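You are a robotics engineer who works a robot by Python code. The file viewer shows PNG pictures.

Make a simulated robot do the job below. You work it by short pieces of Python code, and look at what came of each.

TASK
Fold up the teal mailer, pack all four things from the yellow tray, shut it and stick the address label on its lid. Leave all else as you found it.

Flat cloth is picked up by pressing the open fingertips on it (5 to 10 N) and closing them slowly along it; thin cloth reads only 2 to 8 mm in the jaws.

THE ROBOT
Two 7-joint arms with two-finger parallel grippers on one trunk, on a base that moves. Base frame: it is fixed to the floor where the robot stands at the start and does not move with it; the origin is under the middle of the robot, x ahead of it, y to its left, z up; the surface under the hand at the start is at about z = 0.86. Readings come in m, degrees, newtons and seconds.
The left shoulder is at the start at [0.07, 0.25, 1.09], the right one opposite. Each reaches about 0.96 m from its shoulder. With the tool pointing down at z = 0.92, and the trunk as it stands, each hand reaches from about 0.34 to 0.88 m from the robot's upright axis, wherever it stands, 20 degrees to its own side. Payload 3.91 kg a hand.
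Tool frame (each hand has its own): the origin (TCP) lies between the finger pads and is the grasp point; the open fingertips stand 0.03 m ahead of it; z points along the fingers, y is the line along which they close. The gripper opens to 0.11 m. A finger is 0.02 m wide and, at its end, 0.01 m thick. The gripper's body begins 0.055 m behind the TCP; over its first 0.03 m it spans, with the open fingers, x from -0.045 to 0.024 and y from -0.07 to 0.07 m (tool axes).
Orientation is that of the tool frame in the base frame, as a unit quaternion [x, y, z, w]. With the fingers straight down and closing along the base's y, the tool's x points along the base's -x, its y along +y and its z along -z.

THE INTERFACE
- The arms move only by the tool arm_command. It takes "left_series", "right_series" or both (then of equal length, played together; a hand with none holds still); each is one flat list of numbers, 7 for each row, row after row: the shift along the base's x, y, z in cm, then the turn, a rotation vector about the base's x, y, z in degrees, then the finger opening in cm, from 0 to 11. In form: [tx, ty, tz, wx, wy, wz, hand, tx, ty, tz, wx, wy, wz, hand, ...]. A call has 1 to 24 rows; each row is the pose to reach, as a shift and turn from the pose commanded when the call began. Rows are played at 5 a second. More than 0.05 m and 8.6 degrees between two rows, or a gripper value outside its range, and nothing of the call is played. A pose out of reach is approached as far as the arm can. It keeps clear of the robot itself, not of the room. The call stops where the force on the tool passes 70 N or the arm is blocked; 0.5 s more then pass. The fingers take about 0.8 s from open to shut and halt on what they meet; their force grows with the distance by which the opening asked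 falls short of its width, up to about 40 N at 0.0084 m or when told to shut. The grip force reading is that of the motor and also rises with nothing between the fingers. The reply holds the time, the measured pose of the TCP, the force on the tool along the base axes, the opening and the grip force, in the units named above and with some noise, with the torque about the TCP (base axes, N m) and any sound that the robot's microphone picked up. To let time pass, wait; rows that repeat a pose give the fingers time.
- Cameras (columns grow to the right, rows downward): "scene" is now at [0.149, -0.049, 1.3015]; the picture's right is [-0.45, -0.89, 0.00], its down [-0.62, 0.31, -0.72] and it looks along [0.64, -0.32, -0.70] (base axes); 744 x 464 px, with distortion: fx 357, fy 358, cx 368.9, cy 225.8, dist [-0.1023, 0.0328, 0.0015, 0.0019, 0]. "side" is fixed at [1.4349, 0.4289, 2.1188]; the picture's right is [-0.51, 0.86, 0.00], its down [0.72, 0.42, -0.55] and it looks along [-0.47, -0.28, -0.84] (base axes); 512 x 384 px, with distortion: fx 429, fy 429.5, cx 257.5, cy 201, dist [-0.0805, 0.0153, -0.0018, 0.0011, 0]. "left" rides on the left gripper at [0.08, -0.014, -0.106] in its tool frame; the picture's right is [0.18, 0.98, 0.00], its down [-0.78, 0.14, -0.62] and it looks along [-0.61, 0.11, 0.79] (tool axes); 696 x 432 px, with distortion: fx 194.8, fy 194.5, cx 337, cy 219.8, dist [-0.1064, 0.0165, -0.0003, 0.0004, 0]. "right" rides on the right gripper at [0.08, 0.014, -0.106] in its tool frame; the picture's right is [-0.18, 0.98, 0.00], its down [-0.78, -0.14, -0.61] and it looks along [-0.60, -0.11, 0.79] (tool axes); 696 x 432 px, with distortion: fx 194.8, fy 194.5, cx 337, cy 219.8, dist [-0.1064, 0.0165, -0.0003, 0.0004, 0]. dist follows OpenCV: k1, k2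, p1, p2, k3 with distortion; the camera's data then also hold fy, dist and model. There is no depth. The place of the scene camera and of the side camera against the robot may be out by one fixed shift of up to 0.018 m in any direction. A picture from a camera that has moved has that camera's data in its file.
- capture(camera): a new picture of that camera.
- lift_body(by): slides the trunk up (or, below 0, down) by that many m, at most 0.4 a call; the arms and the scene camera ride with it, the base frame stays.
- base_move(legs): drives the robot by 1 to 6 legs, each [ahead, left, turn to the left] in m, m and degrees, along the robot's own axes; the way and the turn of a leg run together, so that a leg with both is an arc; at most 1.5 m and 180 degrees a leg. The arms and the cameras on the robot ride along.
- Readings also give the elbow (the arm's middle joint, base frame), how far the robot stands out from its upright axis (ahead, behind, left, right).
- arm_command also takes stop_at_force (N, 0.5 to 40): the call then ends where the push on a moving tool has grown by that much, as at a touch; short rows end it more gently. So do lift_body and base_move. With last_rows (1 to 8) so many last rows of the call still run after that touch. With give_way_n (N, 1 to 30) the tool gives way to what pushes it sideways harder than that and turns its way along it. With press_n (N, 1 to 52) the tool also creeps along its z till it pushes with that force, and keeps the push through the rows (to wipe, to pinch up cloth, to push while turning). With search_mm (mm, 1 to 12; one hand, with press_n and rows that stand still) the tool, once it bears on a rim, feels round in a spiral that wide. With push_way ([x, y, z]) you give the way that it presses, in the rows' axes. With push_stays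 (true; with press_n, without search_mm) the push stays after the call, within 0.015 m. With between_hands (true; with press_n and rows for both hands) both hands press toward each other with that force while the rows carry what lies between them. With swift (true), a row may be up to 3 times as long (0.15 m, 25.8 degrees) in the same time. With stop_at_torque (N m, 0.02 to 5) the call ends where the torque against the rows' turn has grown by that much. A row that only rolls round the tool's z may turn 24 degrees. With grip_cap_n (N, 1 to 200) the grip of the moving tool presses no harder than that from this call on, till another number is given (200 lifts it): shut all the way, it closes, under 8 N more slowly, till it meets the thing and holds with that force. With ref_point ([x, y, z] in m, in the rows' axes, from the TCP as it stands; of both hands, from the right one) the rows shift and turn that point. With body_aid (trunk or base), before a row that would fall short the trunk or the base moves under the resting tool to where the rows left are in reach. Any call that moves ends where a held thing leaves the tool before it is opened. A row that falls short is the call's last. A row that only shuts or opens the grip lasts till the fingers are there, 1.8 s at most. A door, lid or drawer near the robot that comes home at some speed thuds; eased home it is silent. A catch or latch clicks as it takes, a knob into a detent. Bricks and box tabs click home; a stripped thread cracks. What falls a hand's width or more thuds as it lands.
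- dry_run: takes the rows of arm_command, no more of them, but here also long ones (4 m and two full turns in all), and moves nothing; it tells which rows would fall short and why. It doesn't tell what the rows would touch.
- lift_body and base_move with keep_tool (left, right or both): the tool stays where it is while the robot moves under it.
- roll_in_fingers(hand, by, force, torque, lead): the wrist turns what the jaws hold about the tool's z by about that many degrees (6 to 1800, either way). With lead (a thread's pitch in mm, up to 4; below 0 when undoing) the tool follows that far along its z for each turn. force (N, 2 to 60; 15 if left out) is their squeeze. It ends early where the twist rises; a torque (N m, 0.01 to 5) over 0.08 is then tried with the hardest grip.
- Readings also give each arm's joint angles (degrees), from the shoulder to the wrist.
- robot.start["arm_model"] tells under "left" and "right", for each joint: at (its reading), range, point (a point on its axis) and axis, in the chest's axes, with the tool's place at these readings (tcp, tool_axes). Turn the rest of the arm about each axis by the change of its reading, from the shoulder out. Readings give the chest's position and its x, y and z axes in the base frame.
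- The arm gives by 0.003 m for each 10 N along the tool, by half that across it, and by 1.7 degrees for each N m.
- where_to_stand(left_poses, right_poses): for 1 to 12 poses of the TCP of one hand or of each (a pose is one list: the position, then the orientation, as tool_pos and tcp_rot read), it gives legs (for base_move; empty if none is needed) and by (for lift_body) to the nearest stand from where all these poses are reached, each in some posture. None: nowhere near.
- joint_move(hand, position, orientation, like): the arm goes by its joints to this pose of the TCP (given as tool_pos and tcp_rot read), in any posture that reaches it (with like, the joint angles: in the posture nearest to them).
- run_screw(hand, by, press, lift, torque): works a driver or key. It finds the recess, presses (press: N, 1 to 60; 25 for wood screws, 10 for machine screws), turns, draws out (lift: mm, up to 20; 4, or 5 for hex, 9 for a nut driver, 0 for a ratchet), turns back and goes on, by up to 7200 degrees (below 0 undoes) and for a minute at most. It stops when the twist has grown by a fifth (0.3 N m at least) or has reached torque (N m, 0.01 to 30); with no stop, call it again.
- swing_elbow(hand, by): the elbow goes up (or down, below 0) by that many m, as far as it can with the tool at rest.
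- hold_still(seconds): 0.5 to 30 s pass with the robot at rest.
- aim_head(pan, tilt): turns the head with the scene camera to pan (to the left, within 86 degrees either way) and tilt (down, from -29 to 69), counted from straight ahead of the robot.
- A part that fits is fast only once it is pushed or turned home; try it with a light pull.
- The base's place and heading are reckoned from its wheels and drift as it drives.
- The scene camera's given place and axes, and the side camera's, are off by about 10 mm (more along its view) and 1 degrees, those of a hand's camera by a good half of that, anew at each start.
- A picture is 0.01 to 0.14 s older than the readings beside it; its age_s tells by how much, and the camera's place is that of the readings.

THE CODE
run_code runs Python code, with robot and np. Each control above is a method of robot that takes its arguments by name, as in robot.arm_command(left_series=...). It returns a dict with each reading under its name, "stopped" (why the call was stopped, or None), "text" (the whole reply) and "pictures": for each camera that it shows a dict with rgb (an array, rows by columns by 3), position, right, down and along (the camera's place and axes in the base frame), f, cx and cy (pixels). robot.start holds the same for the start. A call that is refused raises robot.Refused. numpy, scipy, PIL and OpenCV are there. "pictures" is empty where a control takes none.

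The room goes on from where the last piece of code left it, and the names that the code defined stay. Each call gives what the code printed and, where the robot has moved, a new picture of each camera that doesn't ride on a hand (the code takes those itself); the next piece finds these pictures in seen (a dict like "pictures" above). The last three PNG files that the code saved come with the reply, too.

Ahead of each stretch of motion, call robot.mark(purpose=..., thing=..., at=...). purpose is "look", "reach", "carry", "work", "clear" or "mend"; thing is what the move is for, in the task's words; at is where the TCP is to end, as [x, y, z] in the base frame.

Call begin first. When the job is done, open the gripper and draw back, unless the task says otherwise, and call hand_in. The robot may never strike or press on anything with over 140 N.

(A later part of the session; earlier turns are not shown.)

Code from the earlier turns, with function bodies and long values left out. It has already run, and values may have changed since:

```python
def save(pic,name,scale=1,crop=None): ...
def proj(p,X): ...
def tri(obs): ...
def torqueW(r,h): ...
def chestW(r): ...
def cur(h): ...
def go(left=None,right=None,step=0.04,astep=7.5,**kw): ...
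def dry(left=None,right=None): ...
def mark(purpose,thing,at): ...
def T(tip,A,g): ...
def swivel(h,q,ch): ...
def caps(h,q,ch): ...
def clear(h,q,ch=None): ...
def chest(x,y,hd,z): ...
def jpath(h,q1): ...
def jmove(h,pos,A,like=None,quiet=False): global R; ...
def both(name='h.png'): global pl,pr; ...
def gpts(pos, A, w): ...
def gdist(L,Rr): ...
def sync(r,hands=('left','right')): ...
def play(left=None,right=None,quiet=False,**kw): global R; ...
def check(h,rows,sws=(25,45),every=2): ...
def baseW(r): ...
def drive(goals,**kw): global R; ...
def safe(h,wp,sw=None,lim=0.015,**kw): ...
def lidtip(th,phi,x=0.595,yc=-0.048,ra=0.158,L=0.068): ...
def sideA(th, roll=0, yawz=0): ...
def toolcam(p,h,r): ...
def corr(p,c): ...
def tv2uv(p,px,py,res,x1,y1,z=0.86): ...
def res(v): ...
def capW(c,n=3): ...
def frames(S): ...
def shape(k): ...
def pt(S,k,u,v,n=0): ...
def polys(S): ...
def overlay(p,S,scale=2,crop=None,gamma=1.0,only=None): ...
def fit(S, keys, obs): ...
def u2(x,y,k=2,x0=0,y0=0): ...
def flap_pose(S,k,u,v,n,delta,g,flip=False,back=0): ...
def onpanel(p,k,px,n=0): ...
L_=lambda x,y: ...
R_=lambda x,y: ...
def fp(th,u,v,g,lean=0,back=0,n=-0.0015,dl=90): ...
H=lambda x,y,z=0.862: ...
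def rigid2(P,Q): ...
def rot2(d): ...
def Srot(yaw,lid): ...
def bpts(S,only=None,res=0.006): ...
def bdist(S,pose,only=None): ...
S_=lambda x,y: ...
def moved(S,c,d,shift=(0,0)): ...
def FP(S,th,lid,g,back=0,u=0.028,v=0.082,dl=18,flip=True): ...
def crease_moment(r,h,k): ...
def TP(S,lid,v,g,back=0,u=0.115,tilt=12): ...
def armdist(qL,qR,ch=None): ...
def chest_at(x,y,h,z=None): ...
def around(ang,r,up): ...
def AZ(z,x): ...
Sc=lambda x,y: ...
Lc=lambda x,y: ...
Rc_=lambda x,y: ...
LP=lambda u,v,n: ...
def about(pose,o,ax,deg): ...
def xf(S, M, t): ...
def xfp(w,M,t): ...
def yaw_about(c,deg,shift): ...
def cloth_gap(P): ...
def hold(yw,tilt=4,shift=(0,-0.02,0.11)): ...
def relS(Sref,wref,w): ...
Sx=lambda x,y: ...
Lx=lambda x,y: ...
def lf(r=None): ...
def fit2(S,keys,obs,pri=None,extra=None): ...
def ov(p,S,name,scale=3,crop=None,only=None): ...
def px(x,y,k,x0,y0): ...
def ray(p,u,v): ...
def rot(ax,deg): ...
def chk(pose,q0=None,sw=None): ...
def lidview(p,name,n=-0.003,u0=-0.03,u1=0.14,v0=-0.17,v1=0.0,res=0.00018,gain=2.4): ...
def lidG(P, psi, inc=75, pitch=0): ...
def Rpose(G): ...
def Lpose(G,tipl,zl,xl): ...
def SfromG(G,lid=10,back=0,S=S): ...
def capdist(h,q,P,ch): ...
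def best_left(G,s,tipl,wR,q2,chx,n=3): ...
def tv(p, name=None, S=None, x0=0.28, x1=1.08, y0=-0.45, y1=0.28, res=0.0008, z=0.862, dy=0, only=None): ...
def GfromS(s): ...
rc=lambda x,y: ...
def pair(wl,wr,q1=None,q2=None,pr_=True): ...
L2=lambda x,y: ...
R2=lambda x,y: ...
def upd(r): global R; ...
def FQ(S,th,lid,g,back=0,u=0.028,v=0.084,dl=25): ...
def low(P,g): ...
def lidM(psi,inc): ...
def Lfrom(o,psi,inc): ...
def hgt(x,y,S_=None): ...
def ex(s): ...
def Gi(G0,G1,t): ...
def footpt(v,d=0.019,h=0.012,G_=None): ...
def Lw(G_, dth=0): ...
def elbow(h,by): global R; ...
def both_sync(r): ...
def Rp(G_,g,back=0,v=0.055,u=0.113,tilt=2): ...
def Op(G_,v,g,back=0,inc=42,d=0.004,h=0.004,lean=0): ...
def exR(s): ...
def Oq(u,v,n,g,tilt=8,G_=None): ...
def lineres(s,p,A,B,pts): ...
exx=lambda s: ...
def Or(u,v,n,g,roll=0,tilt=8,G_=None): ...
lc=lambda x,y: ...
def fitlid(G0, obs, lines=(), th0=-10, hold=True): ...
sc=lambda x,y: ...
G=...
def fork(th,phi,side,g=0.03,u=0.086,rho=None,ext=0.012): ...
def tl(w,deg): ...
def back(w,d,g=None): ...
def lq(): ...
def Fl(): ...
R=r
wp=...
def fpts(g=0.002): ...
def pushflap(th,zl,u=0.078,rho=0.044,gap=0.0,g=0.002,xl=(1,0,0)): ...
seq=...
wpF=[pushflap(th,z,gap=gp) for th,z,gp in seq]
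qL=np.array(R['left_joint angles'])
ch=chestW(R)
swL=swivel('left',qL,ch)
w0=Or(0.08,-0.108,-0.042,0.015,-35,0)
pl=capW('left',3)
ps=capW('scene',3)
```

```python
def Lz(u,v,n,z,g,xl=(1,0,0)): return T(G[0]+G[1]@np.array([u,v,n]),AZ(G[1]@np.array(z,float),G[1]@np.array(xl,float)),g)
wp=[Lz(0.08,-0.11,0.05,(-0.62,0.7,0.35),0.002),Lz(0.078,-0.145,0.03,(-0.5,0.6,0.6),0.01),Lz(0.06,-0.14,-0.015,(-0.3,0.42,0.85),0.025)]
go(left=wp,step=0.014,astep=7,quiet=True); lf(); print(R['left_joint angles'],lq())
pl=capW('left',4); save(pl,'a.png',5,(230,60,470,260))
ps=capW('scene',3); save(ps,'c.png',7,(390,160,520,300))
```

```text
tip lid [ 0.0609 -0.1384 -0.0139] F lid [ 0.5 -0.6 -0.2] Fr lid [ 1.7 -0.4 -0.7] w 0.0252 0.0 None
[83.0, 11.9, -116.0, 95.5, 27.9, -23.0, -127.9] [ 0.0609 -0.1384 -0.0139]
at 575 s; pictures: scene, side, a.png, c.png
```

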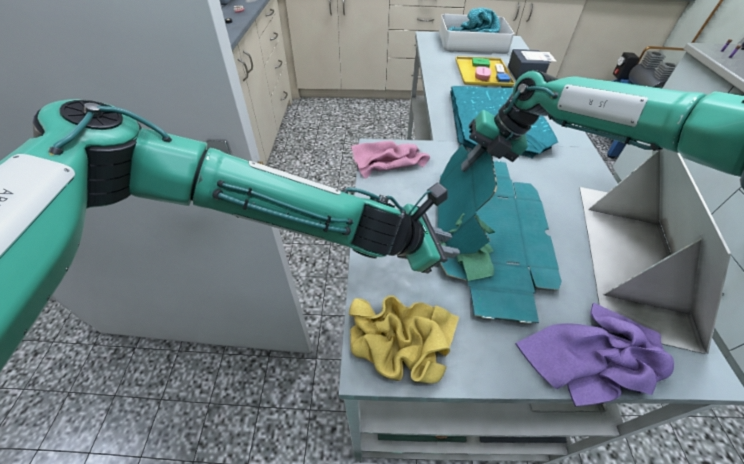

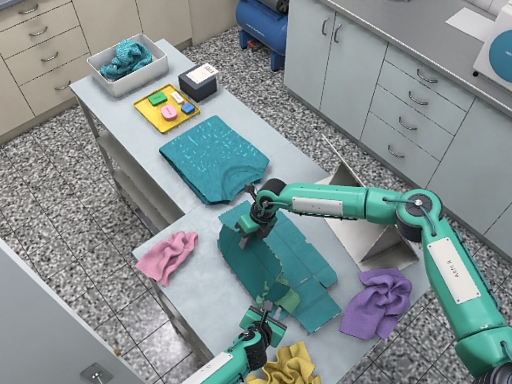

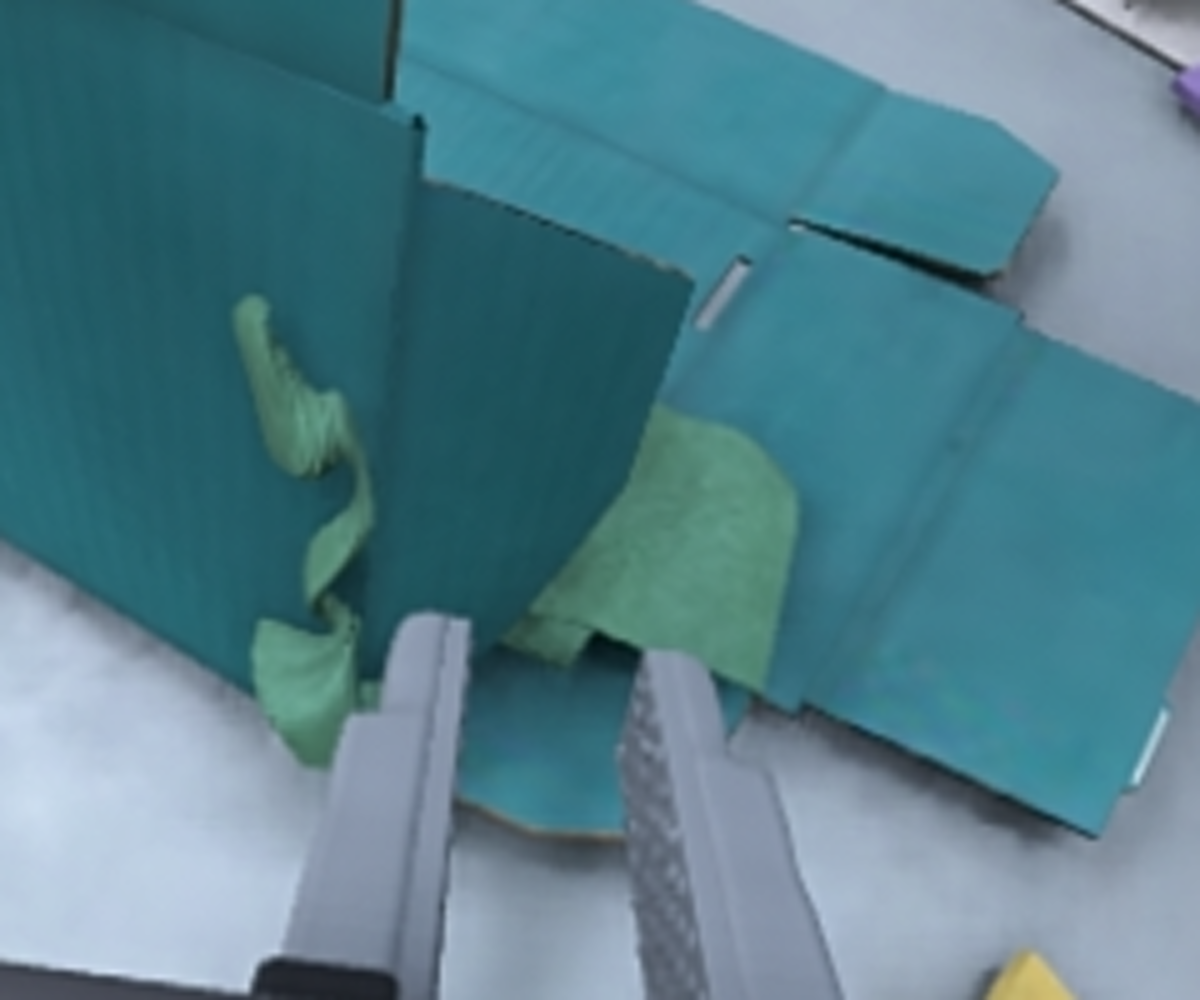

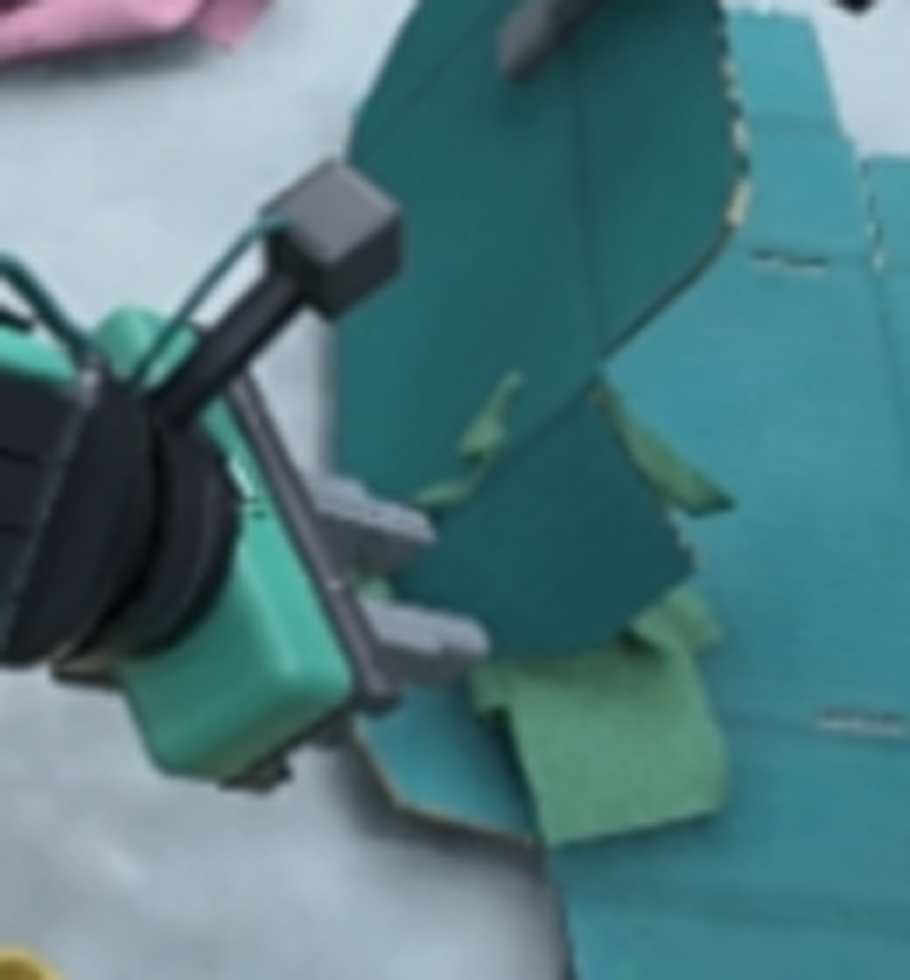

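```python
pA=pl
wp=[Lz(0.048,-0.115,-0.038,(-0.15,0.2,0.96),0.035),Or(0.033,-0.087,-0.032,0.042,0,0)]
go(left=wp,step=0.014,astep=6,quiet=True); lf(); print(R['left_joint angles'],lq())
pl=capW('left',4); save(pl,'a.png',6,(250,80,450,260)); lidview(pl,'b.png')
```

```text
tip lid [ 0.033 -0.087 -0.032] F lid [ 0.5 -1.1  0.9] Fr lid [ 1.8 -1.1 -1.2] w 0.0413 0.1 None
[82.9, 5.9, -130.3, 63.0, 24.5, 39.1, -122.8] [ 0.0314 -0.0887 -0.0324]
at 577 s; pictures: scene, side, a.png, b.png
```

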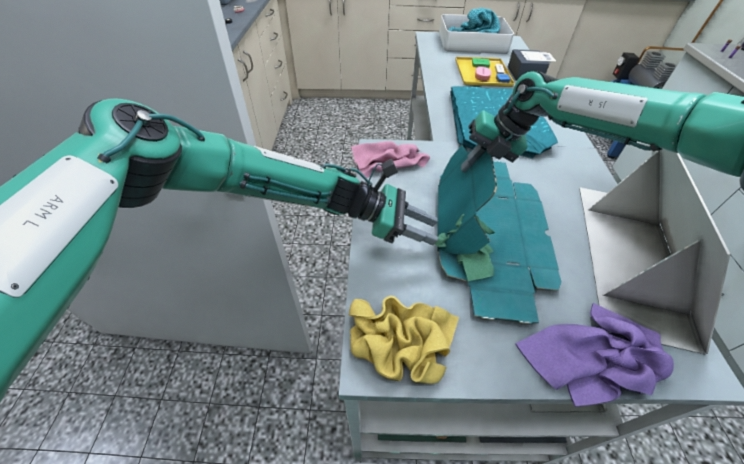

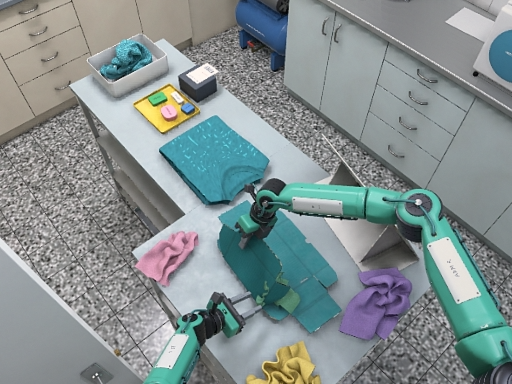

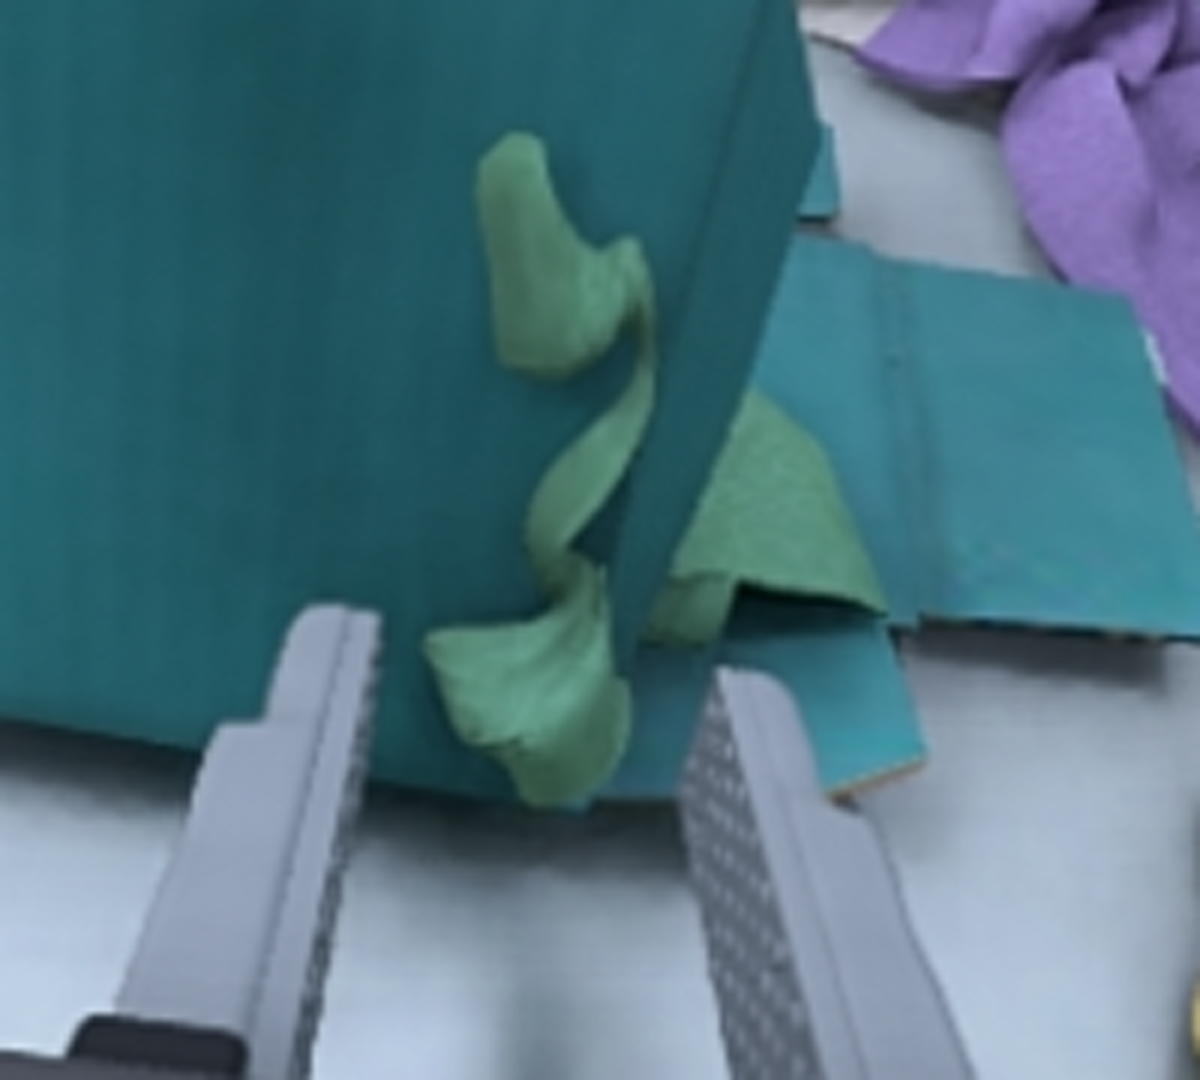

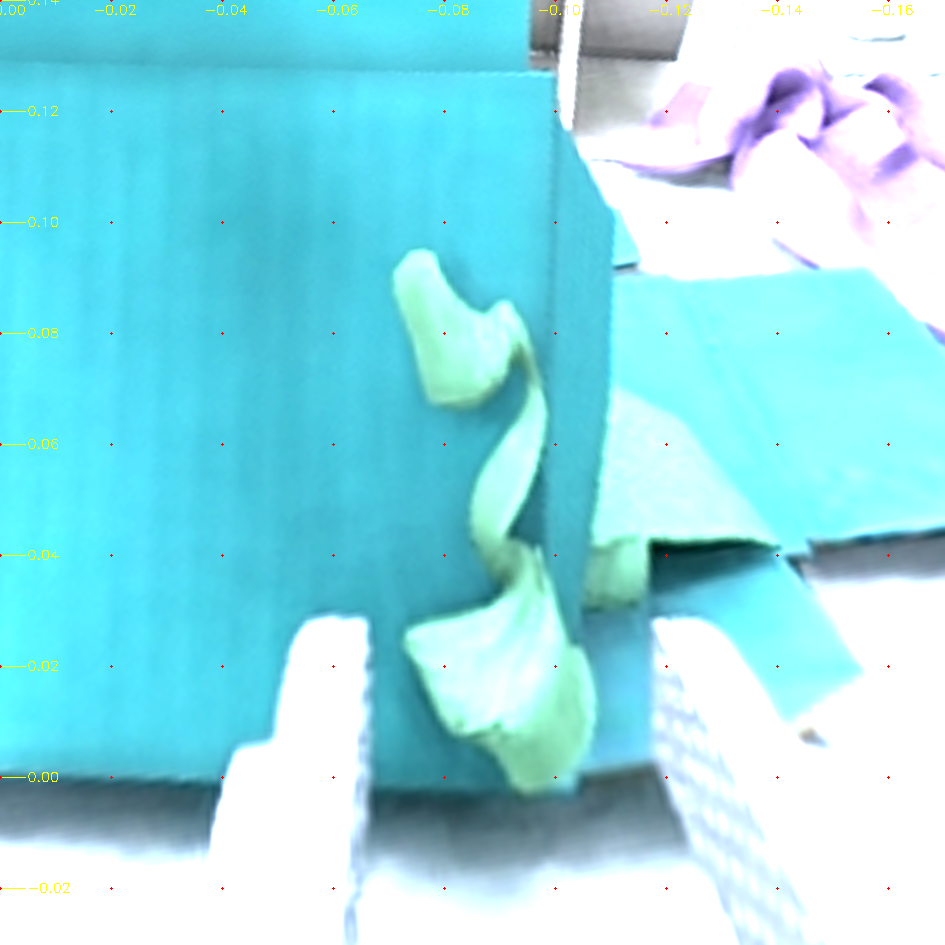

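```python
def triL(a,b):
    X=tri([pA,pl],[a,b]) if False else None
for nm,a_,b_ in [('A',(252,308),(515,150)),('B',(305,462),(545,360)),('C',(330,400),(628,248)),('corner',(416,122),None),('F1',(265,628),(435,640)),('F3',(315,760),(545,795))]:
    if b_ is None: continue
    o1,d1=pA['position'],ray(pA,*px(*a_,5,230,60)); o2,d2=pl['position'],ray(pl,*px(*b_,6,250,80))
    print(nm,type(d1),d1)
```

```text
A <class 'numpy.ndarray'> [ 0.5261 -0.4429 -0.726 ]
B <class 'numpy.ndarray'> [ 0.4479 -0.3636 -0.8168]
C <class 'numpy.ndarray'> [ 0.4459 -0.4204 -0.7902]
F1 <class 'numpy.ndarray'> [ 0.4249 -0.2131 -0.8798]
F3 <class 'numpy.ndarray'> [ 0.3324 -0.1247 -0.9348]
at 577 s; pictures: none, as the robot has not moved
```

```python
for nm,a_,b_ in [('A',(252,308),(515,150)),('B',(305,462),(545,360)),('C',(330,400),(628,248)),('F1',(265,628),(435,640)),('F3',(315,760),(545,795))]:
    X,e=tri([(pA,*px(*a_,5,230,60)),(pl,*px(*b_,6,250,80))]); print(nm,(G[1].T@(X-G[0])).round(4),np.round(e,4))
# the lid's top corner in both pictures
cpx=proj(pl,LP(0.1272,-0.0995,-0.003)); X,e=tri([(pA,*px(413,124,5,230,60)),(pl,*np.ravel(cpx))]); print('corner',(G[1].T@(X-G[0])).round(4),e)
print((G[1].T@(LP(0.1,-0.09,0)-G[0])).round(4))
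```

```text
A [ 0.0924 -0.0753 -0.0037] [0.0008 0.0008]
B [ 0.0679 -0.0838 -0.0022] [0.001 0.001]
C [ 0.0841 -0.0909 -0.005 ] [0.0008 0.0008]
F1 [ 0.0254 -0.0753 -0.0052] [0.0014 0.0014]
F3 [ 0.0074 -0.0951 -0.0152] [0.0012 0.0012]
corner [ 0.1262 -0.1002 -0.0027] [0.0012346384931601014, 0.0012346384931597753]
[ 0.1  -0.09  0.  ]
at 577 s; pictures: none, as the robot has not moved
```

```python
uA,vA=0.0925,-0.0752
wp=[Or(0.07,-0.08,-0.028,0.03,15,0),Or(uA,vA,-0.016,0.022,30,0),Or(uA,vA,-0.004,0.022,30,0)]
go(left=wp,step=0.012,astep=7,quiet=True); lf(); print(lq())
play(left=[Or(uA,vA,-0.001,0.022,30,0)],quiet=True); lf(); print(lq())
pl=capW('left',4); save(pl,'a.png',6,(250,100,450,280)); lidview(pl,'b.png')
```

```text
tip lid [ 0.0925 -0.0752 -0.004 ] F lid [ 0.6  1.1 -0.2] Fr lid [ 2.3 -0.3 -0.5] w 0.0219 0.5 None
[ 0.0923 -0.075  -0.0033]
tip lid [ 0.0925 -0.0752 -0.001 ] F lid [-0.  -0.9 -3.2] Fr lid [ 1.7 -0.2  1.1] w 0.0219 0.0 None
[ 0.0924 -0.0762 -0.0033]
at 580 s; pictures: scene, side, a.png, b.png
```

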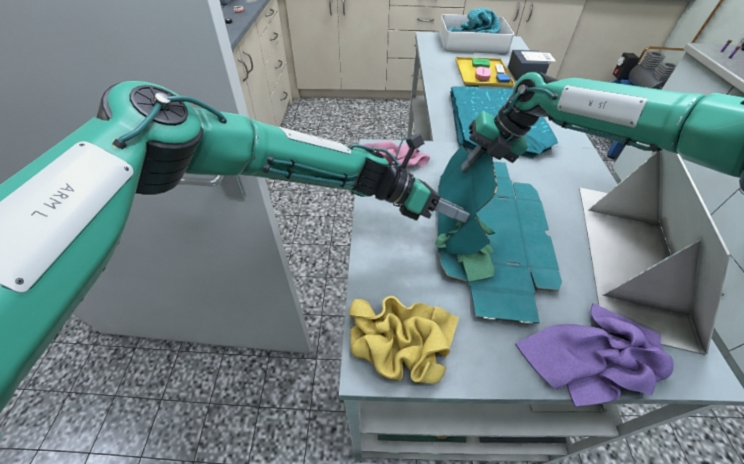

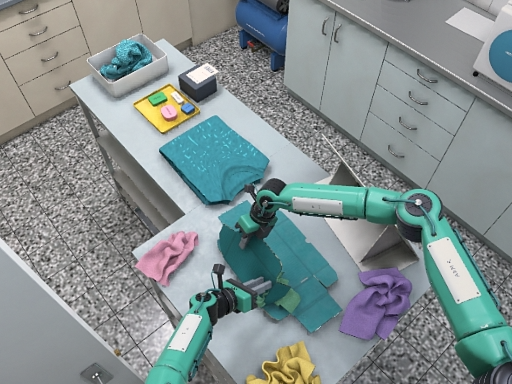

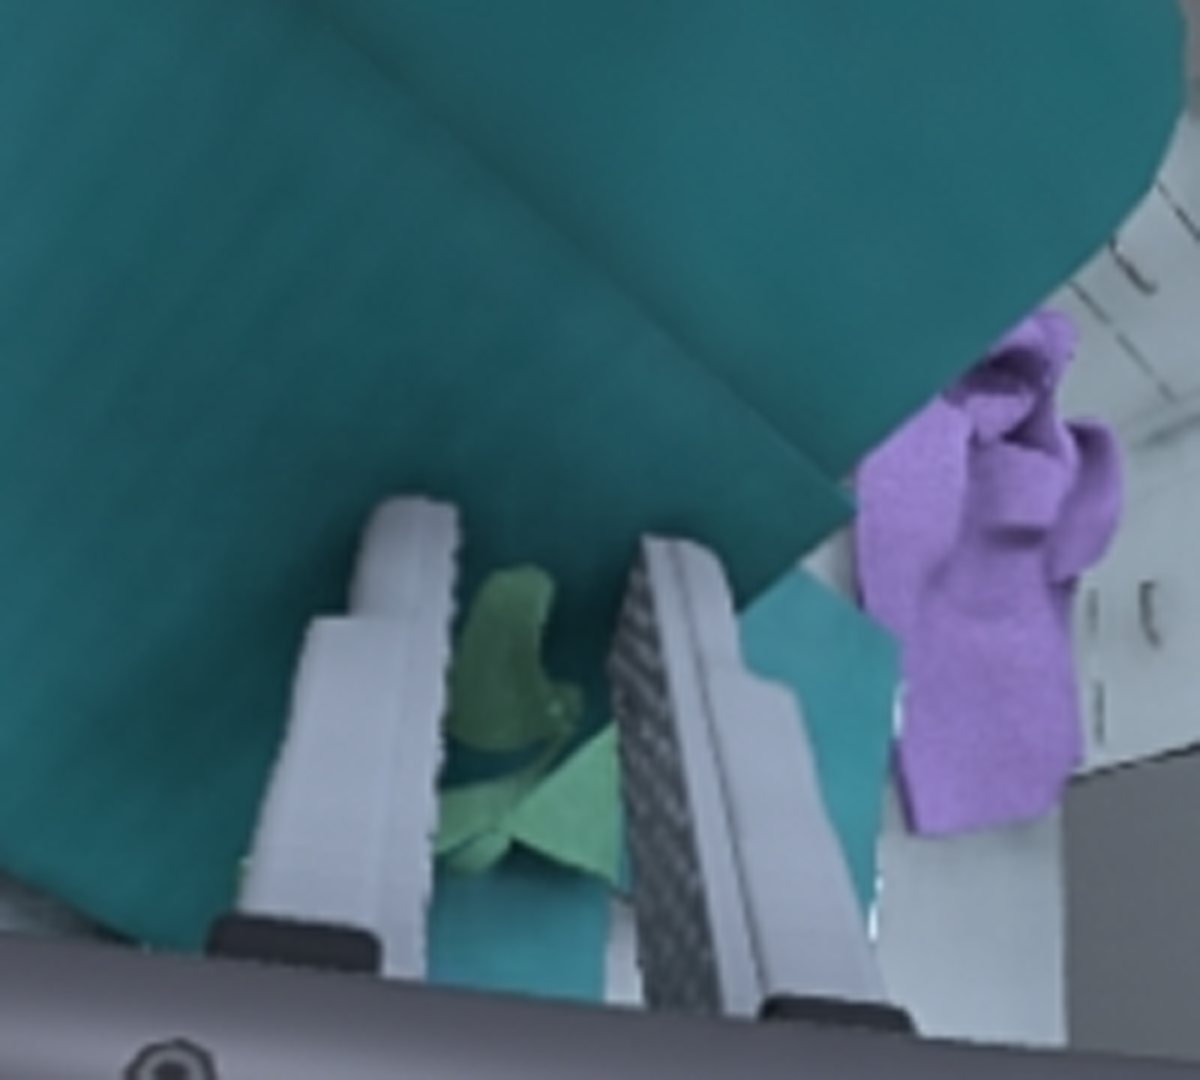

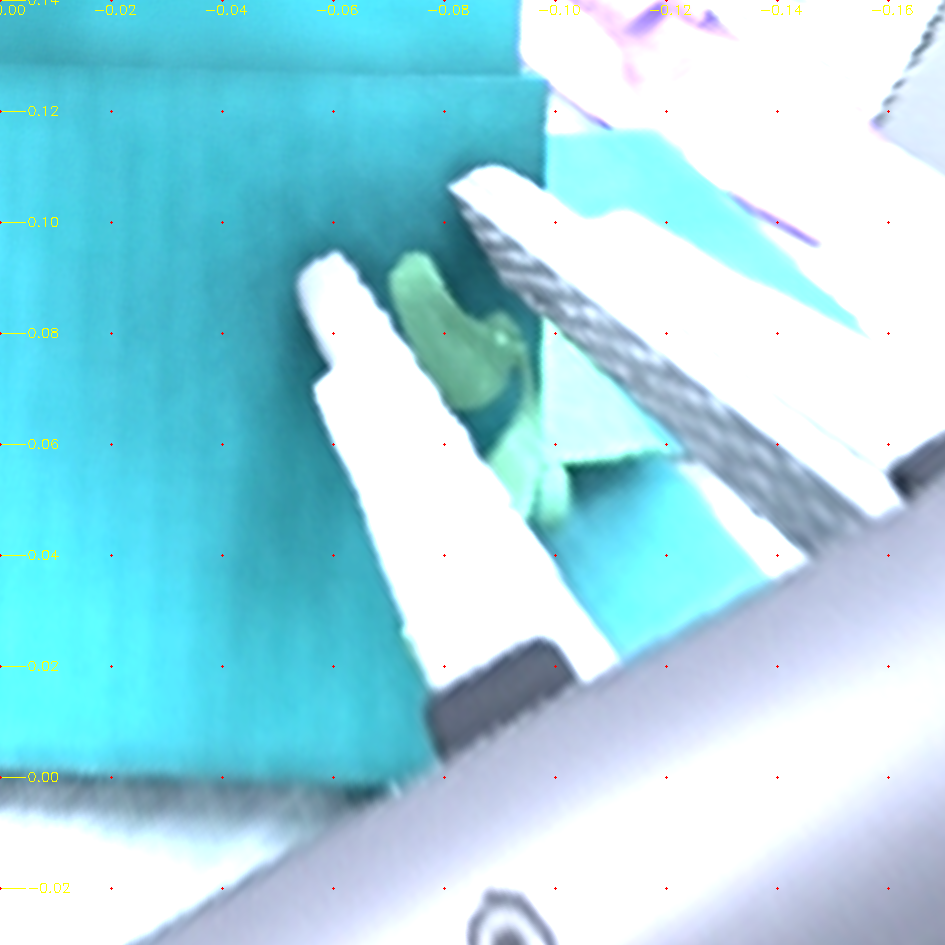

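```python
play(left=[Or(uA,vA,-0.0012,g,30,0) for g in (0.017,0.012,0.007,0.003,0,0,0)],quiet=True); lf()
if R['left_width']>0.0006:
    go(left=[Or(uA+0.002,vA+0.001,-0.006,0,25,0),Or(0.108,-0.072,-0.0065,0,-25,0)],step=0.004,astep=7,quiet=True); lf()
pl=capW('left',4); save(pl,'a.png',4,(200,60,500,310)); lidview(pl,'b.png')
ps=capW('scene',3); save(ps,'c.png',7,(390,160,520,300))
```

```text
tip lid [ 0.0926 -0.0762 -0.0029] F lid [-0.   0.3 -0.3] Fr lid [ 4.2 -0.1  1.3] w 0.0021 40.7 None
tip lid [ 0.108  -0.072  -0.0065] F lid [ 0.3 -1.  -0.8] Fr lid [ 2.2  0.6 -0.1] w 0.0021 39.5 None
at 584 s; pictures: scene, side, a.png, b.png, c.png
```

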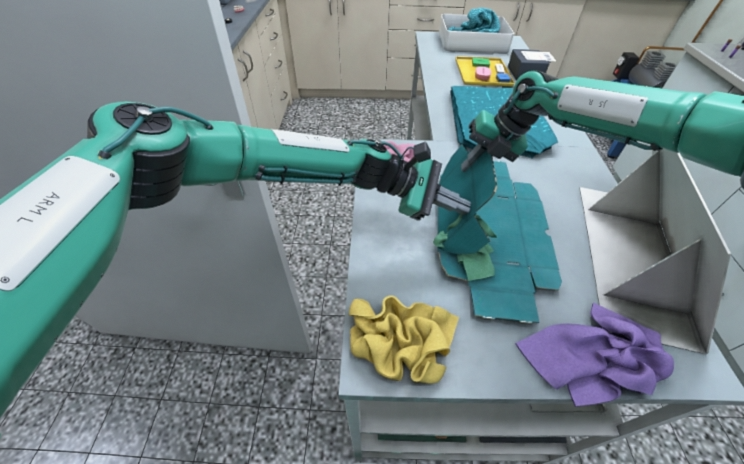

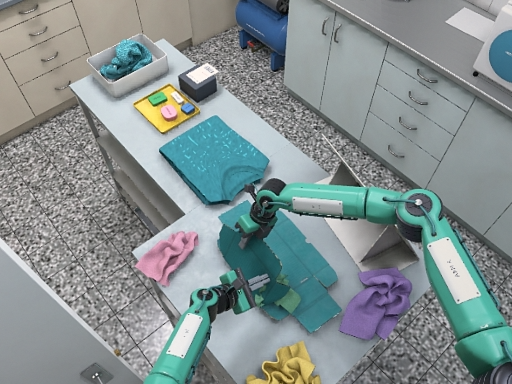

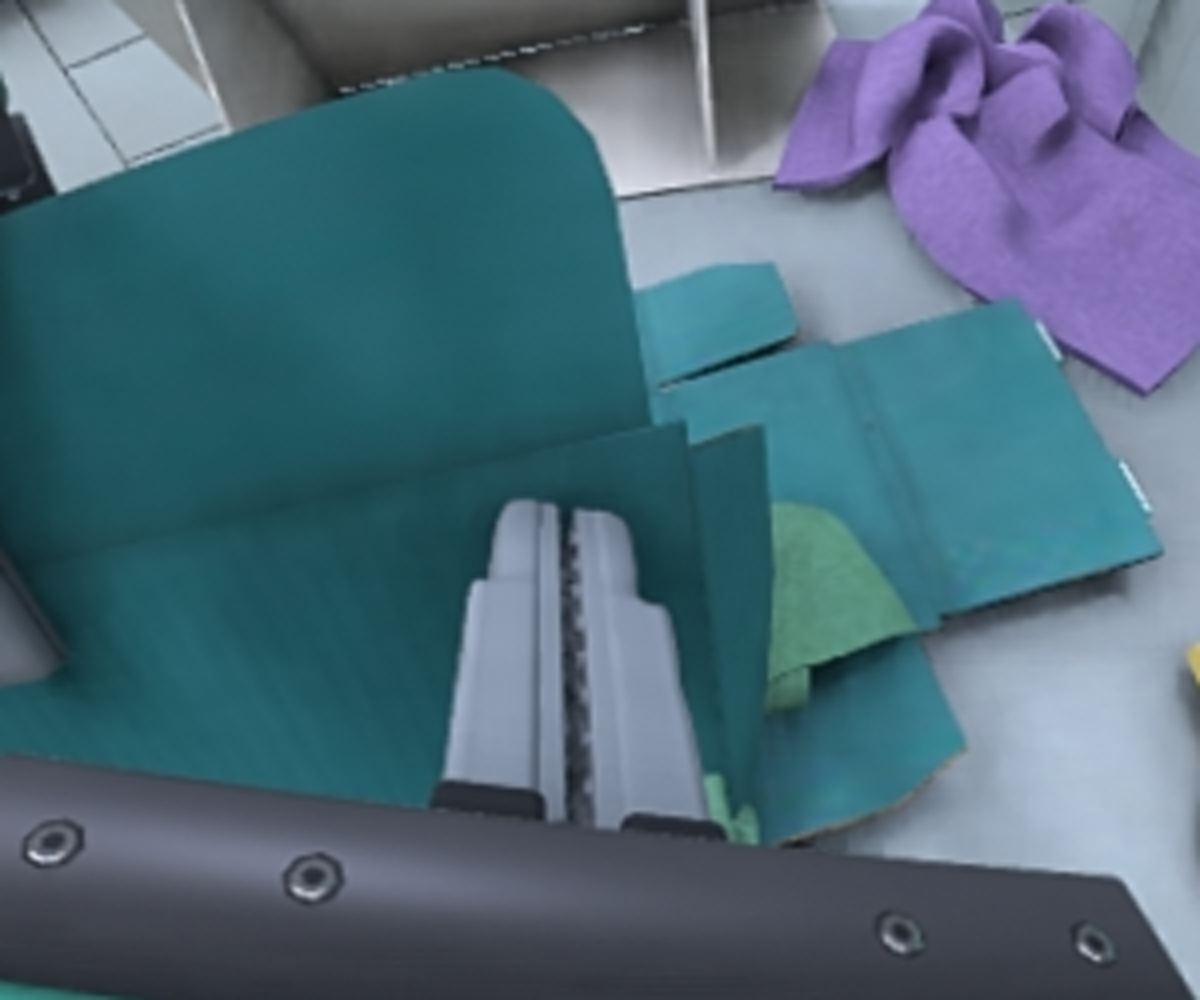

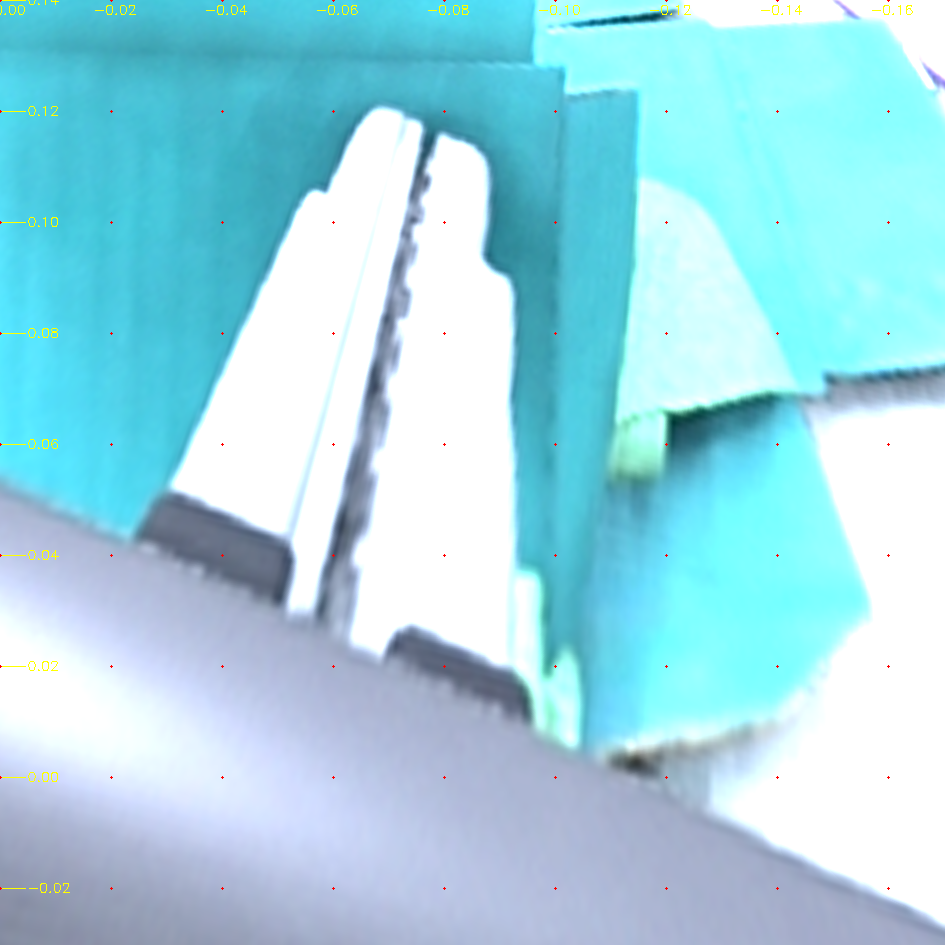

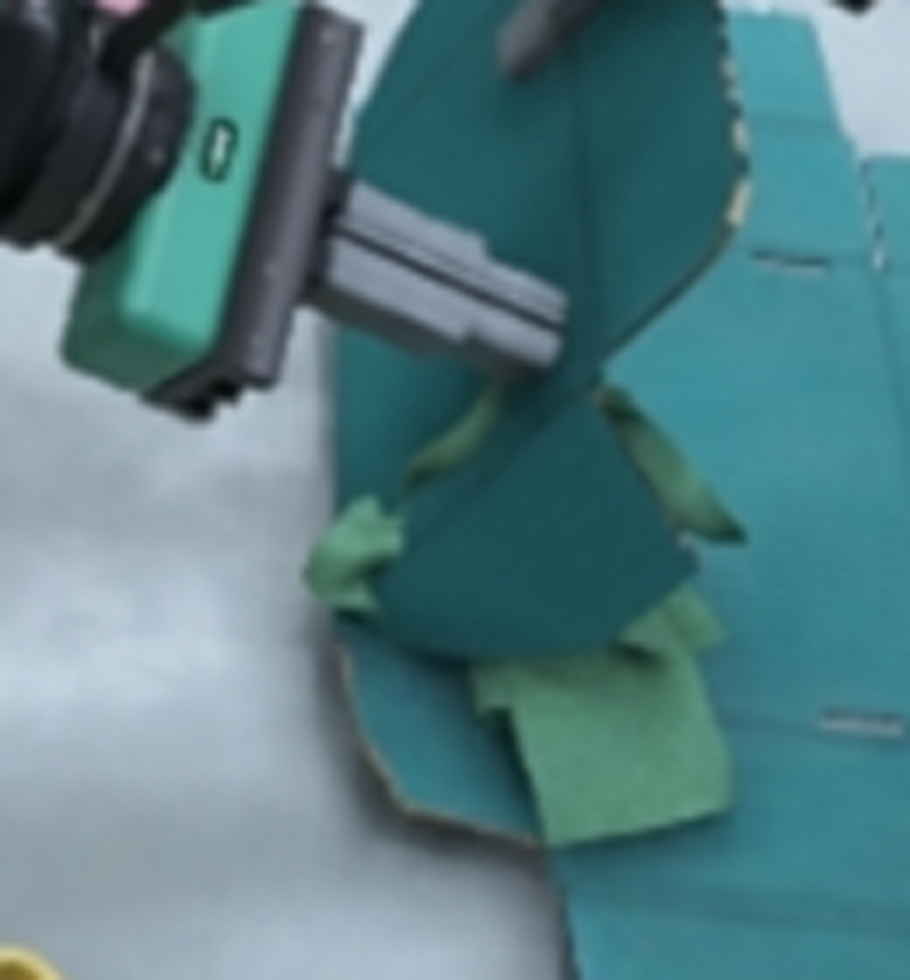

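```python
go(left=[Or(0.115,-0.081,-0.0065,0,-55,0),Or(0.1195,-0.09,-0.0065,0,-66,0)],step=0.004,astep=7,quiet=True); print(lq().round(4),Fl().round(1))
for u,v,n in [(0.122,-0.095,-0.0065),(0.124,-0.100,-0.0065),(0.126,-0.105,-0.0065),(0.128,-0.110,-0.006),(0.131,-0.115,-0.005),(0.135,-0.120,-0.004)]:
    play(left=[Or(u,v,n,0,-66,0)],quiet=True); F=Fl(); print((u,v),lq().round(4),F.round(1),(G[1].T@torqueW(R,'left')).round(2),R['left_width'])
    if np.linalg.norm(F)>12 or R['left_width']<0.0006: break
pl=capW('left',4); save(pl,'a.png',4,(200,60,500,310))
ps=capW('scene',3); save(ps,'c.png',7,(390,160,520,300))
pside=capW('side',4); save(pside,'b.png',10,(225,245,315,330))
```

```text
[ 0.1198 -0.0895 -0.0043] [ 0.4 -0.5 -0.2]
(0.122, -0.095) [ 0.1216 -0.0961 -0.0082] [-0.5 -0.9  1. ] [-0.   -0.02 -0.03] 0.0021
(0.124, -0.1) [ 0.1243 -0.101  -0.0076] [-0.1 -1.   0.5] [ 0.01  0.05 -0.04] 0.0021
(0.126, -0.105) [ 0.126  -0.1052 -0.0065] [-0.3 -0.7  0.9] [-0.02  0.01 -0.04] 0.0021
(0.128, -0.11) [ 0.1259 -0.1105 -0.0069] [-0.2  0.1  0.4] [ 0.01  0.04 -0.07] 0.0021
(0.131, -0.115) [ 0.1322 -0.1146 -0.0045] [-0.3 -0.1 -0.1] [-0.01  0.02 -0.06] 0.0021
(0.135, -0.12) [ 0.1351 -0.1199 -0.0033] [-0.1  1.3  0. ] [-0.02  0.02 -0.05] 0.0021
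at 590 s; pictures: scene, side, a.png, c.png, b.png
```

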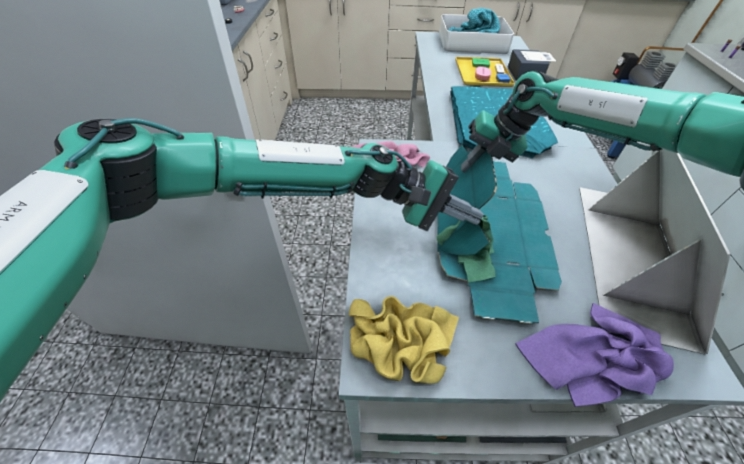

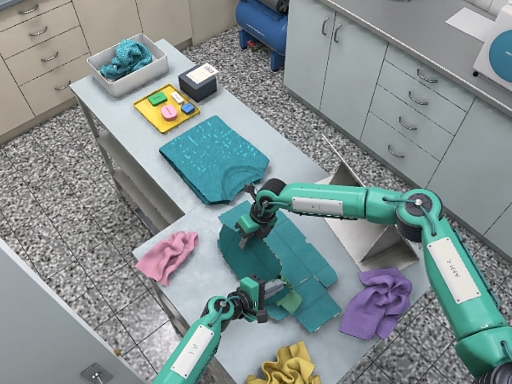

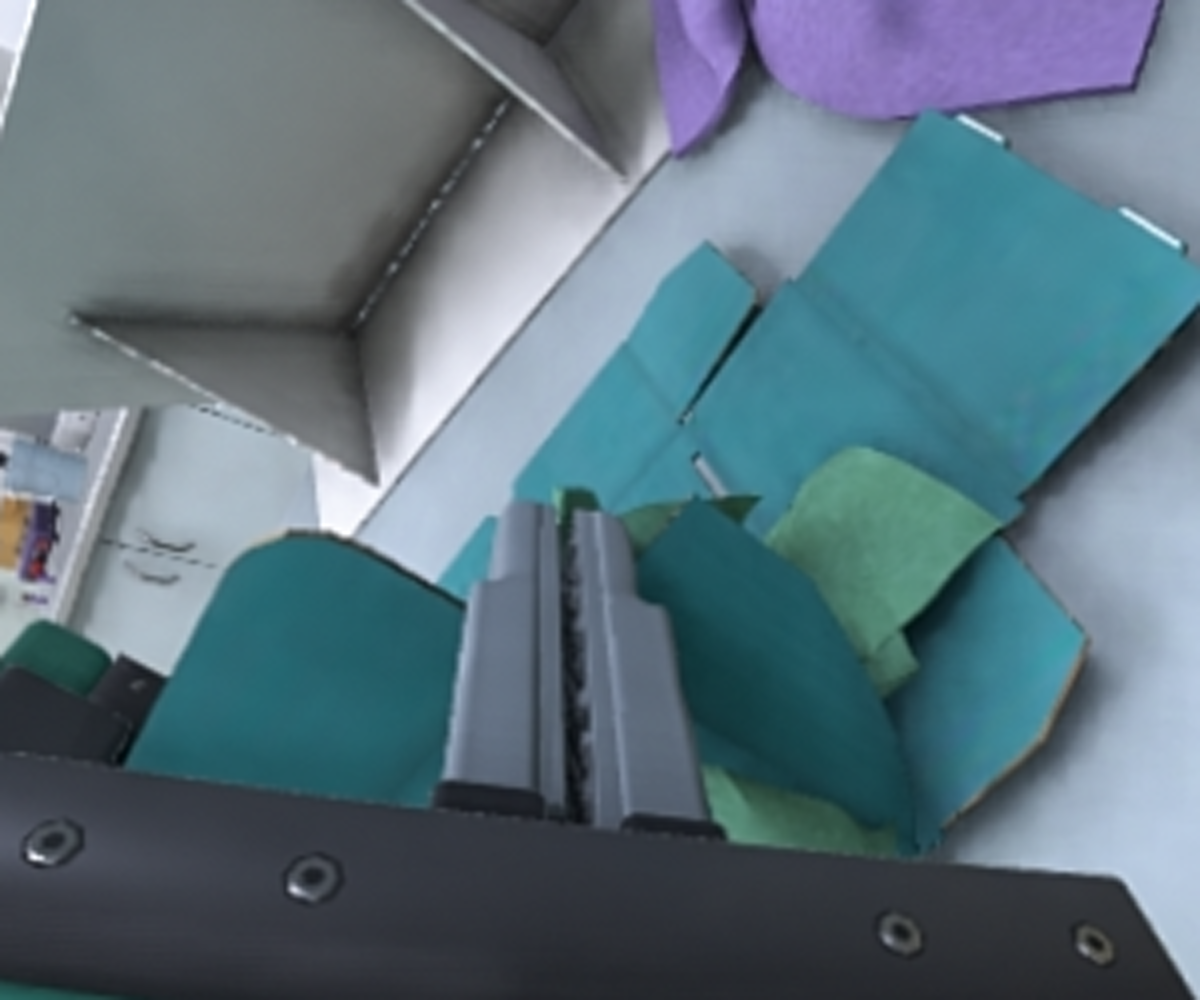

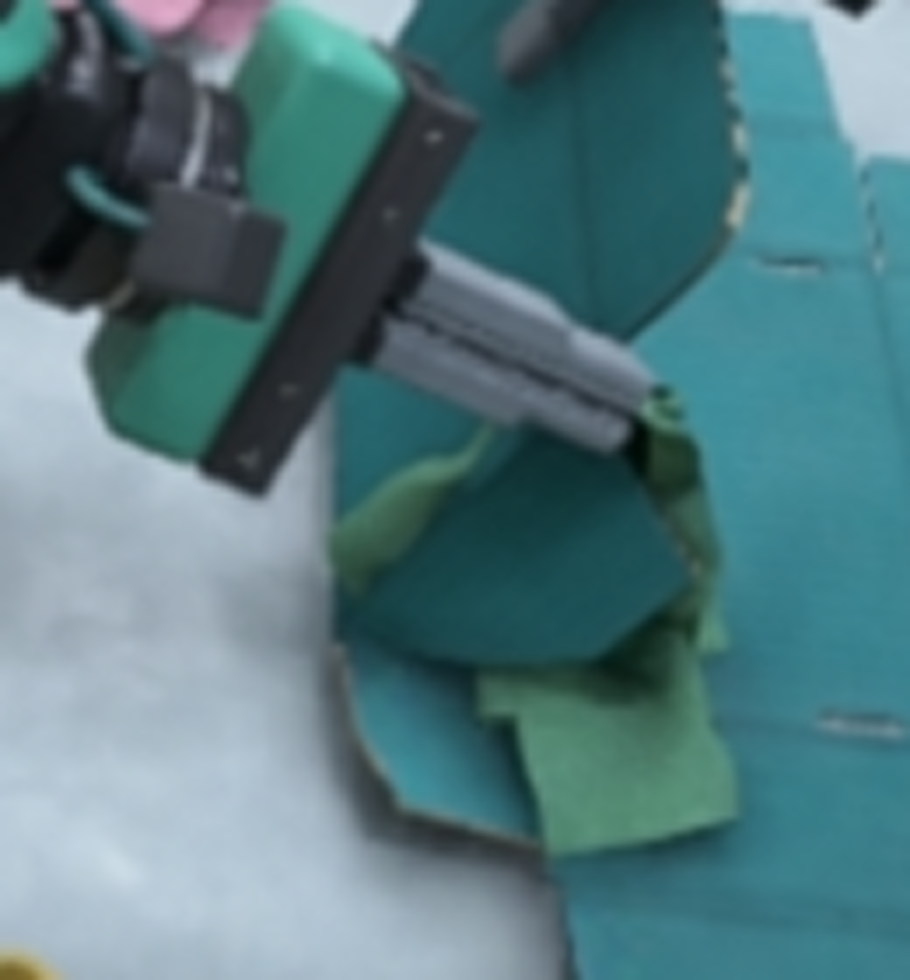

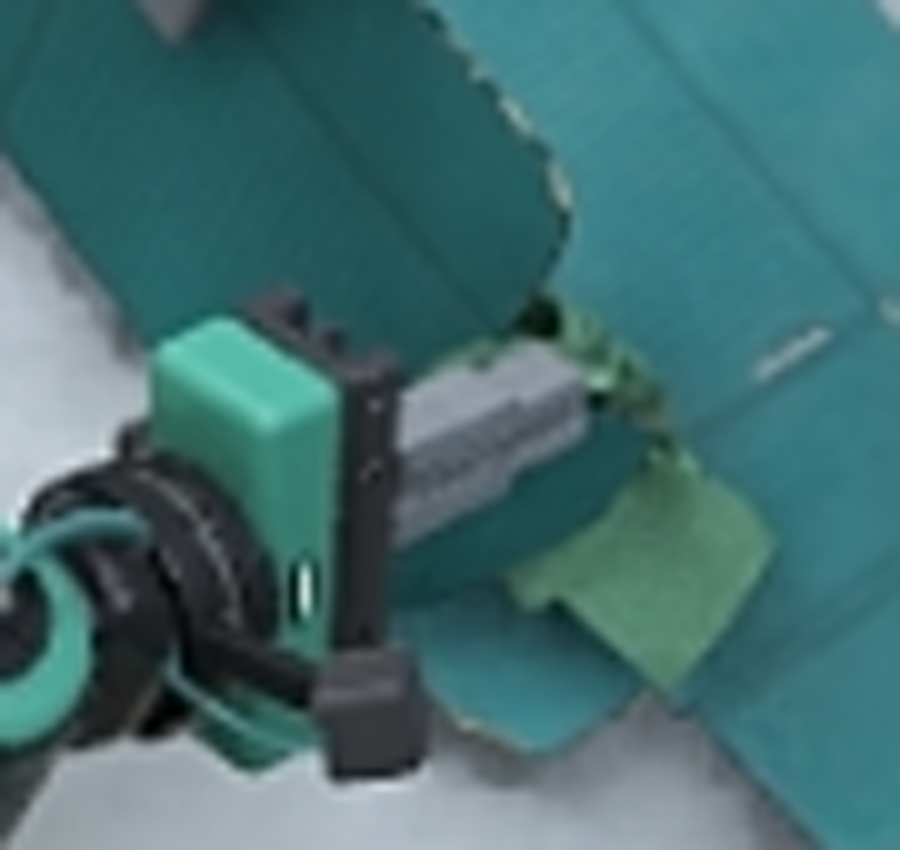

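```python
X=np.array([0.135,-0.120,-0.004]); d=np.array([0.62,-0.74,0.26])
for i in range(6):
    X=X+0.007*d
    play(left=[Or(*X,0,-66,0)],quiet=True); F=Fl(); print(X.round(3),lq().round(4),F.round(1),(G[1].T@torqueW(R,'left')).round(2),R['left_width'])
    if np.linalg.norm(F)>7 or R['left_width']<0.0006: break
pl=capW('left',4); save(pl,'a.png',4,(200,60,500,310))
ps=capW('scene',3); save(ps,'c.png',7,(390,160,520,300))
pside=capW('side',4); save(pside,'b.png',10,(225,245,315,330))
```

```text
[ 0.139 -0.125 -0.002] [ 0.1411 -0.1236 -0.0032] [-0.4 -0.1 -0.7] [ 0.    0.05 -0.07] 0.0021
[ 0.144 -0.13  -0.   ] [ 0.1432 -0.1314  0.0012] [-1.3  2.3 -0.6] [ 0.09  0.03 -0.07] 0.0021
[ 0.148 -0.136  0.001] [ 0.1473 -0.1371  0.0027] [-0.3  0.3 -0.4] [ 0.02  0.   -0.06] 0.0021
[ 0.152 -0.141  0.003] [ 0.1519 -0.1386  0.0038] [-1.9  3.3 -0.4] [ 0.08  0.11 -0.1 ] 0.0021
[ 0.157 -0.146  0.005] [ 0.1565 -0.1461  0.0062] [-0.3 -0.1  0.9] [ 0.01  0.02 -0.06] 0.0021
[ 0.161 -0.151  0.007] [ 0.1617 -0.1511  0.0078] [-0.6  0.5 -0.1] [ 0.01  0.02 -0.05] 0.0021
at 594 s; pictures: scene, side, a.png, c.png, b.png
```

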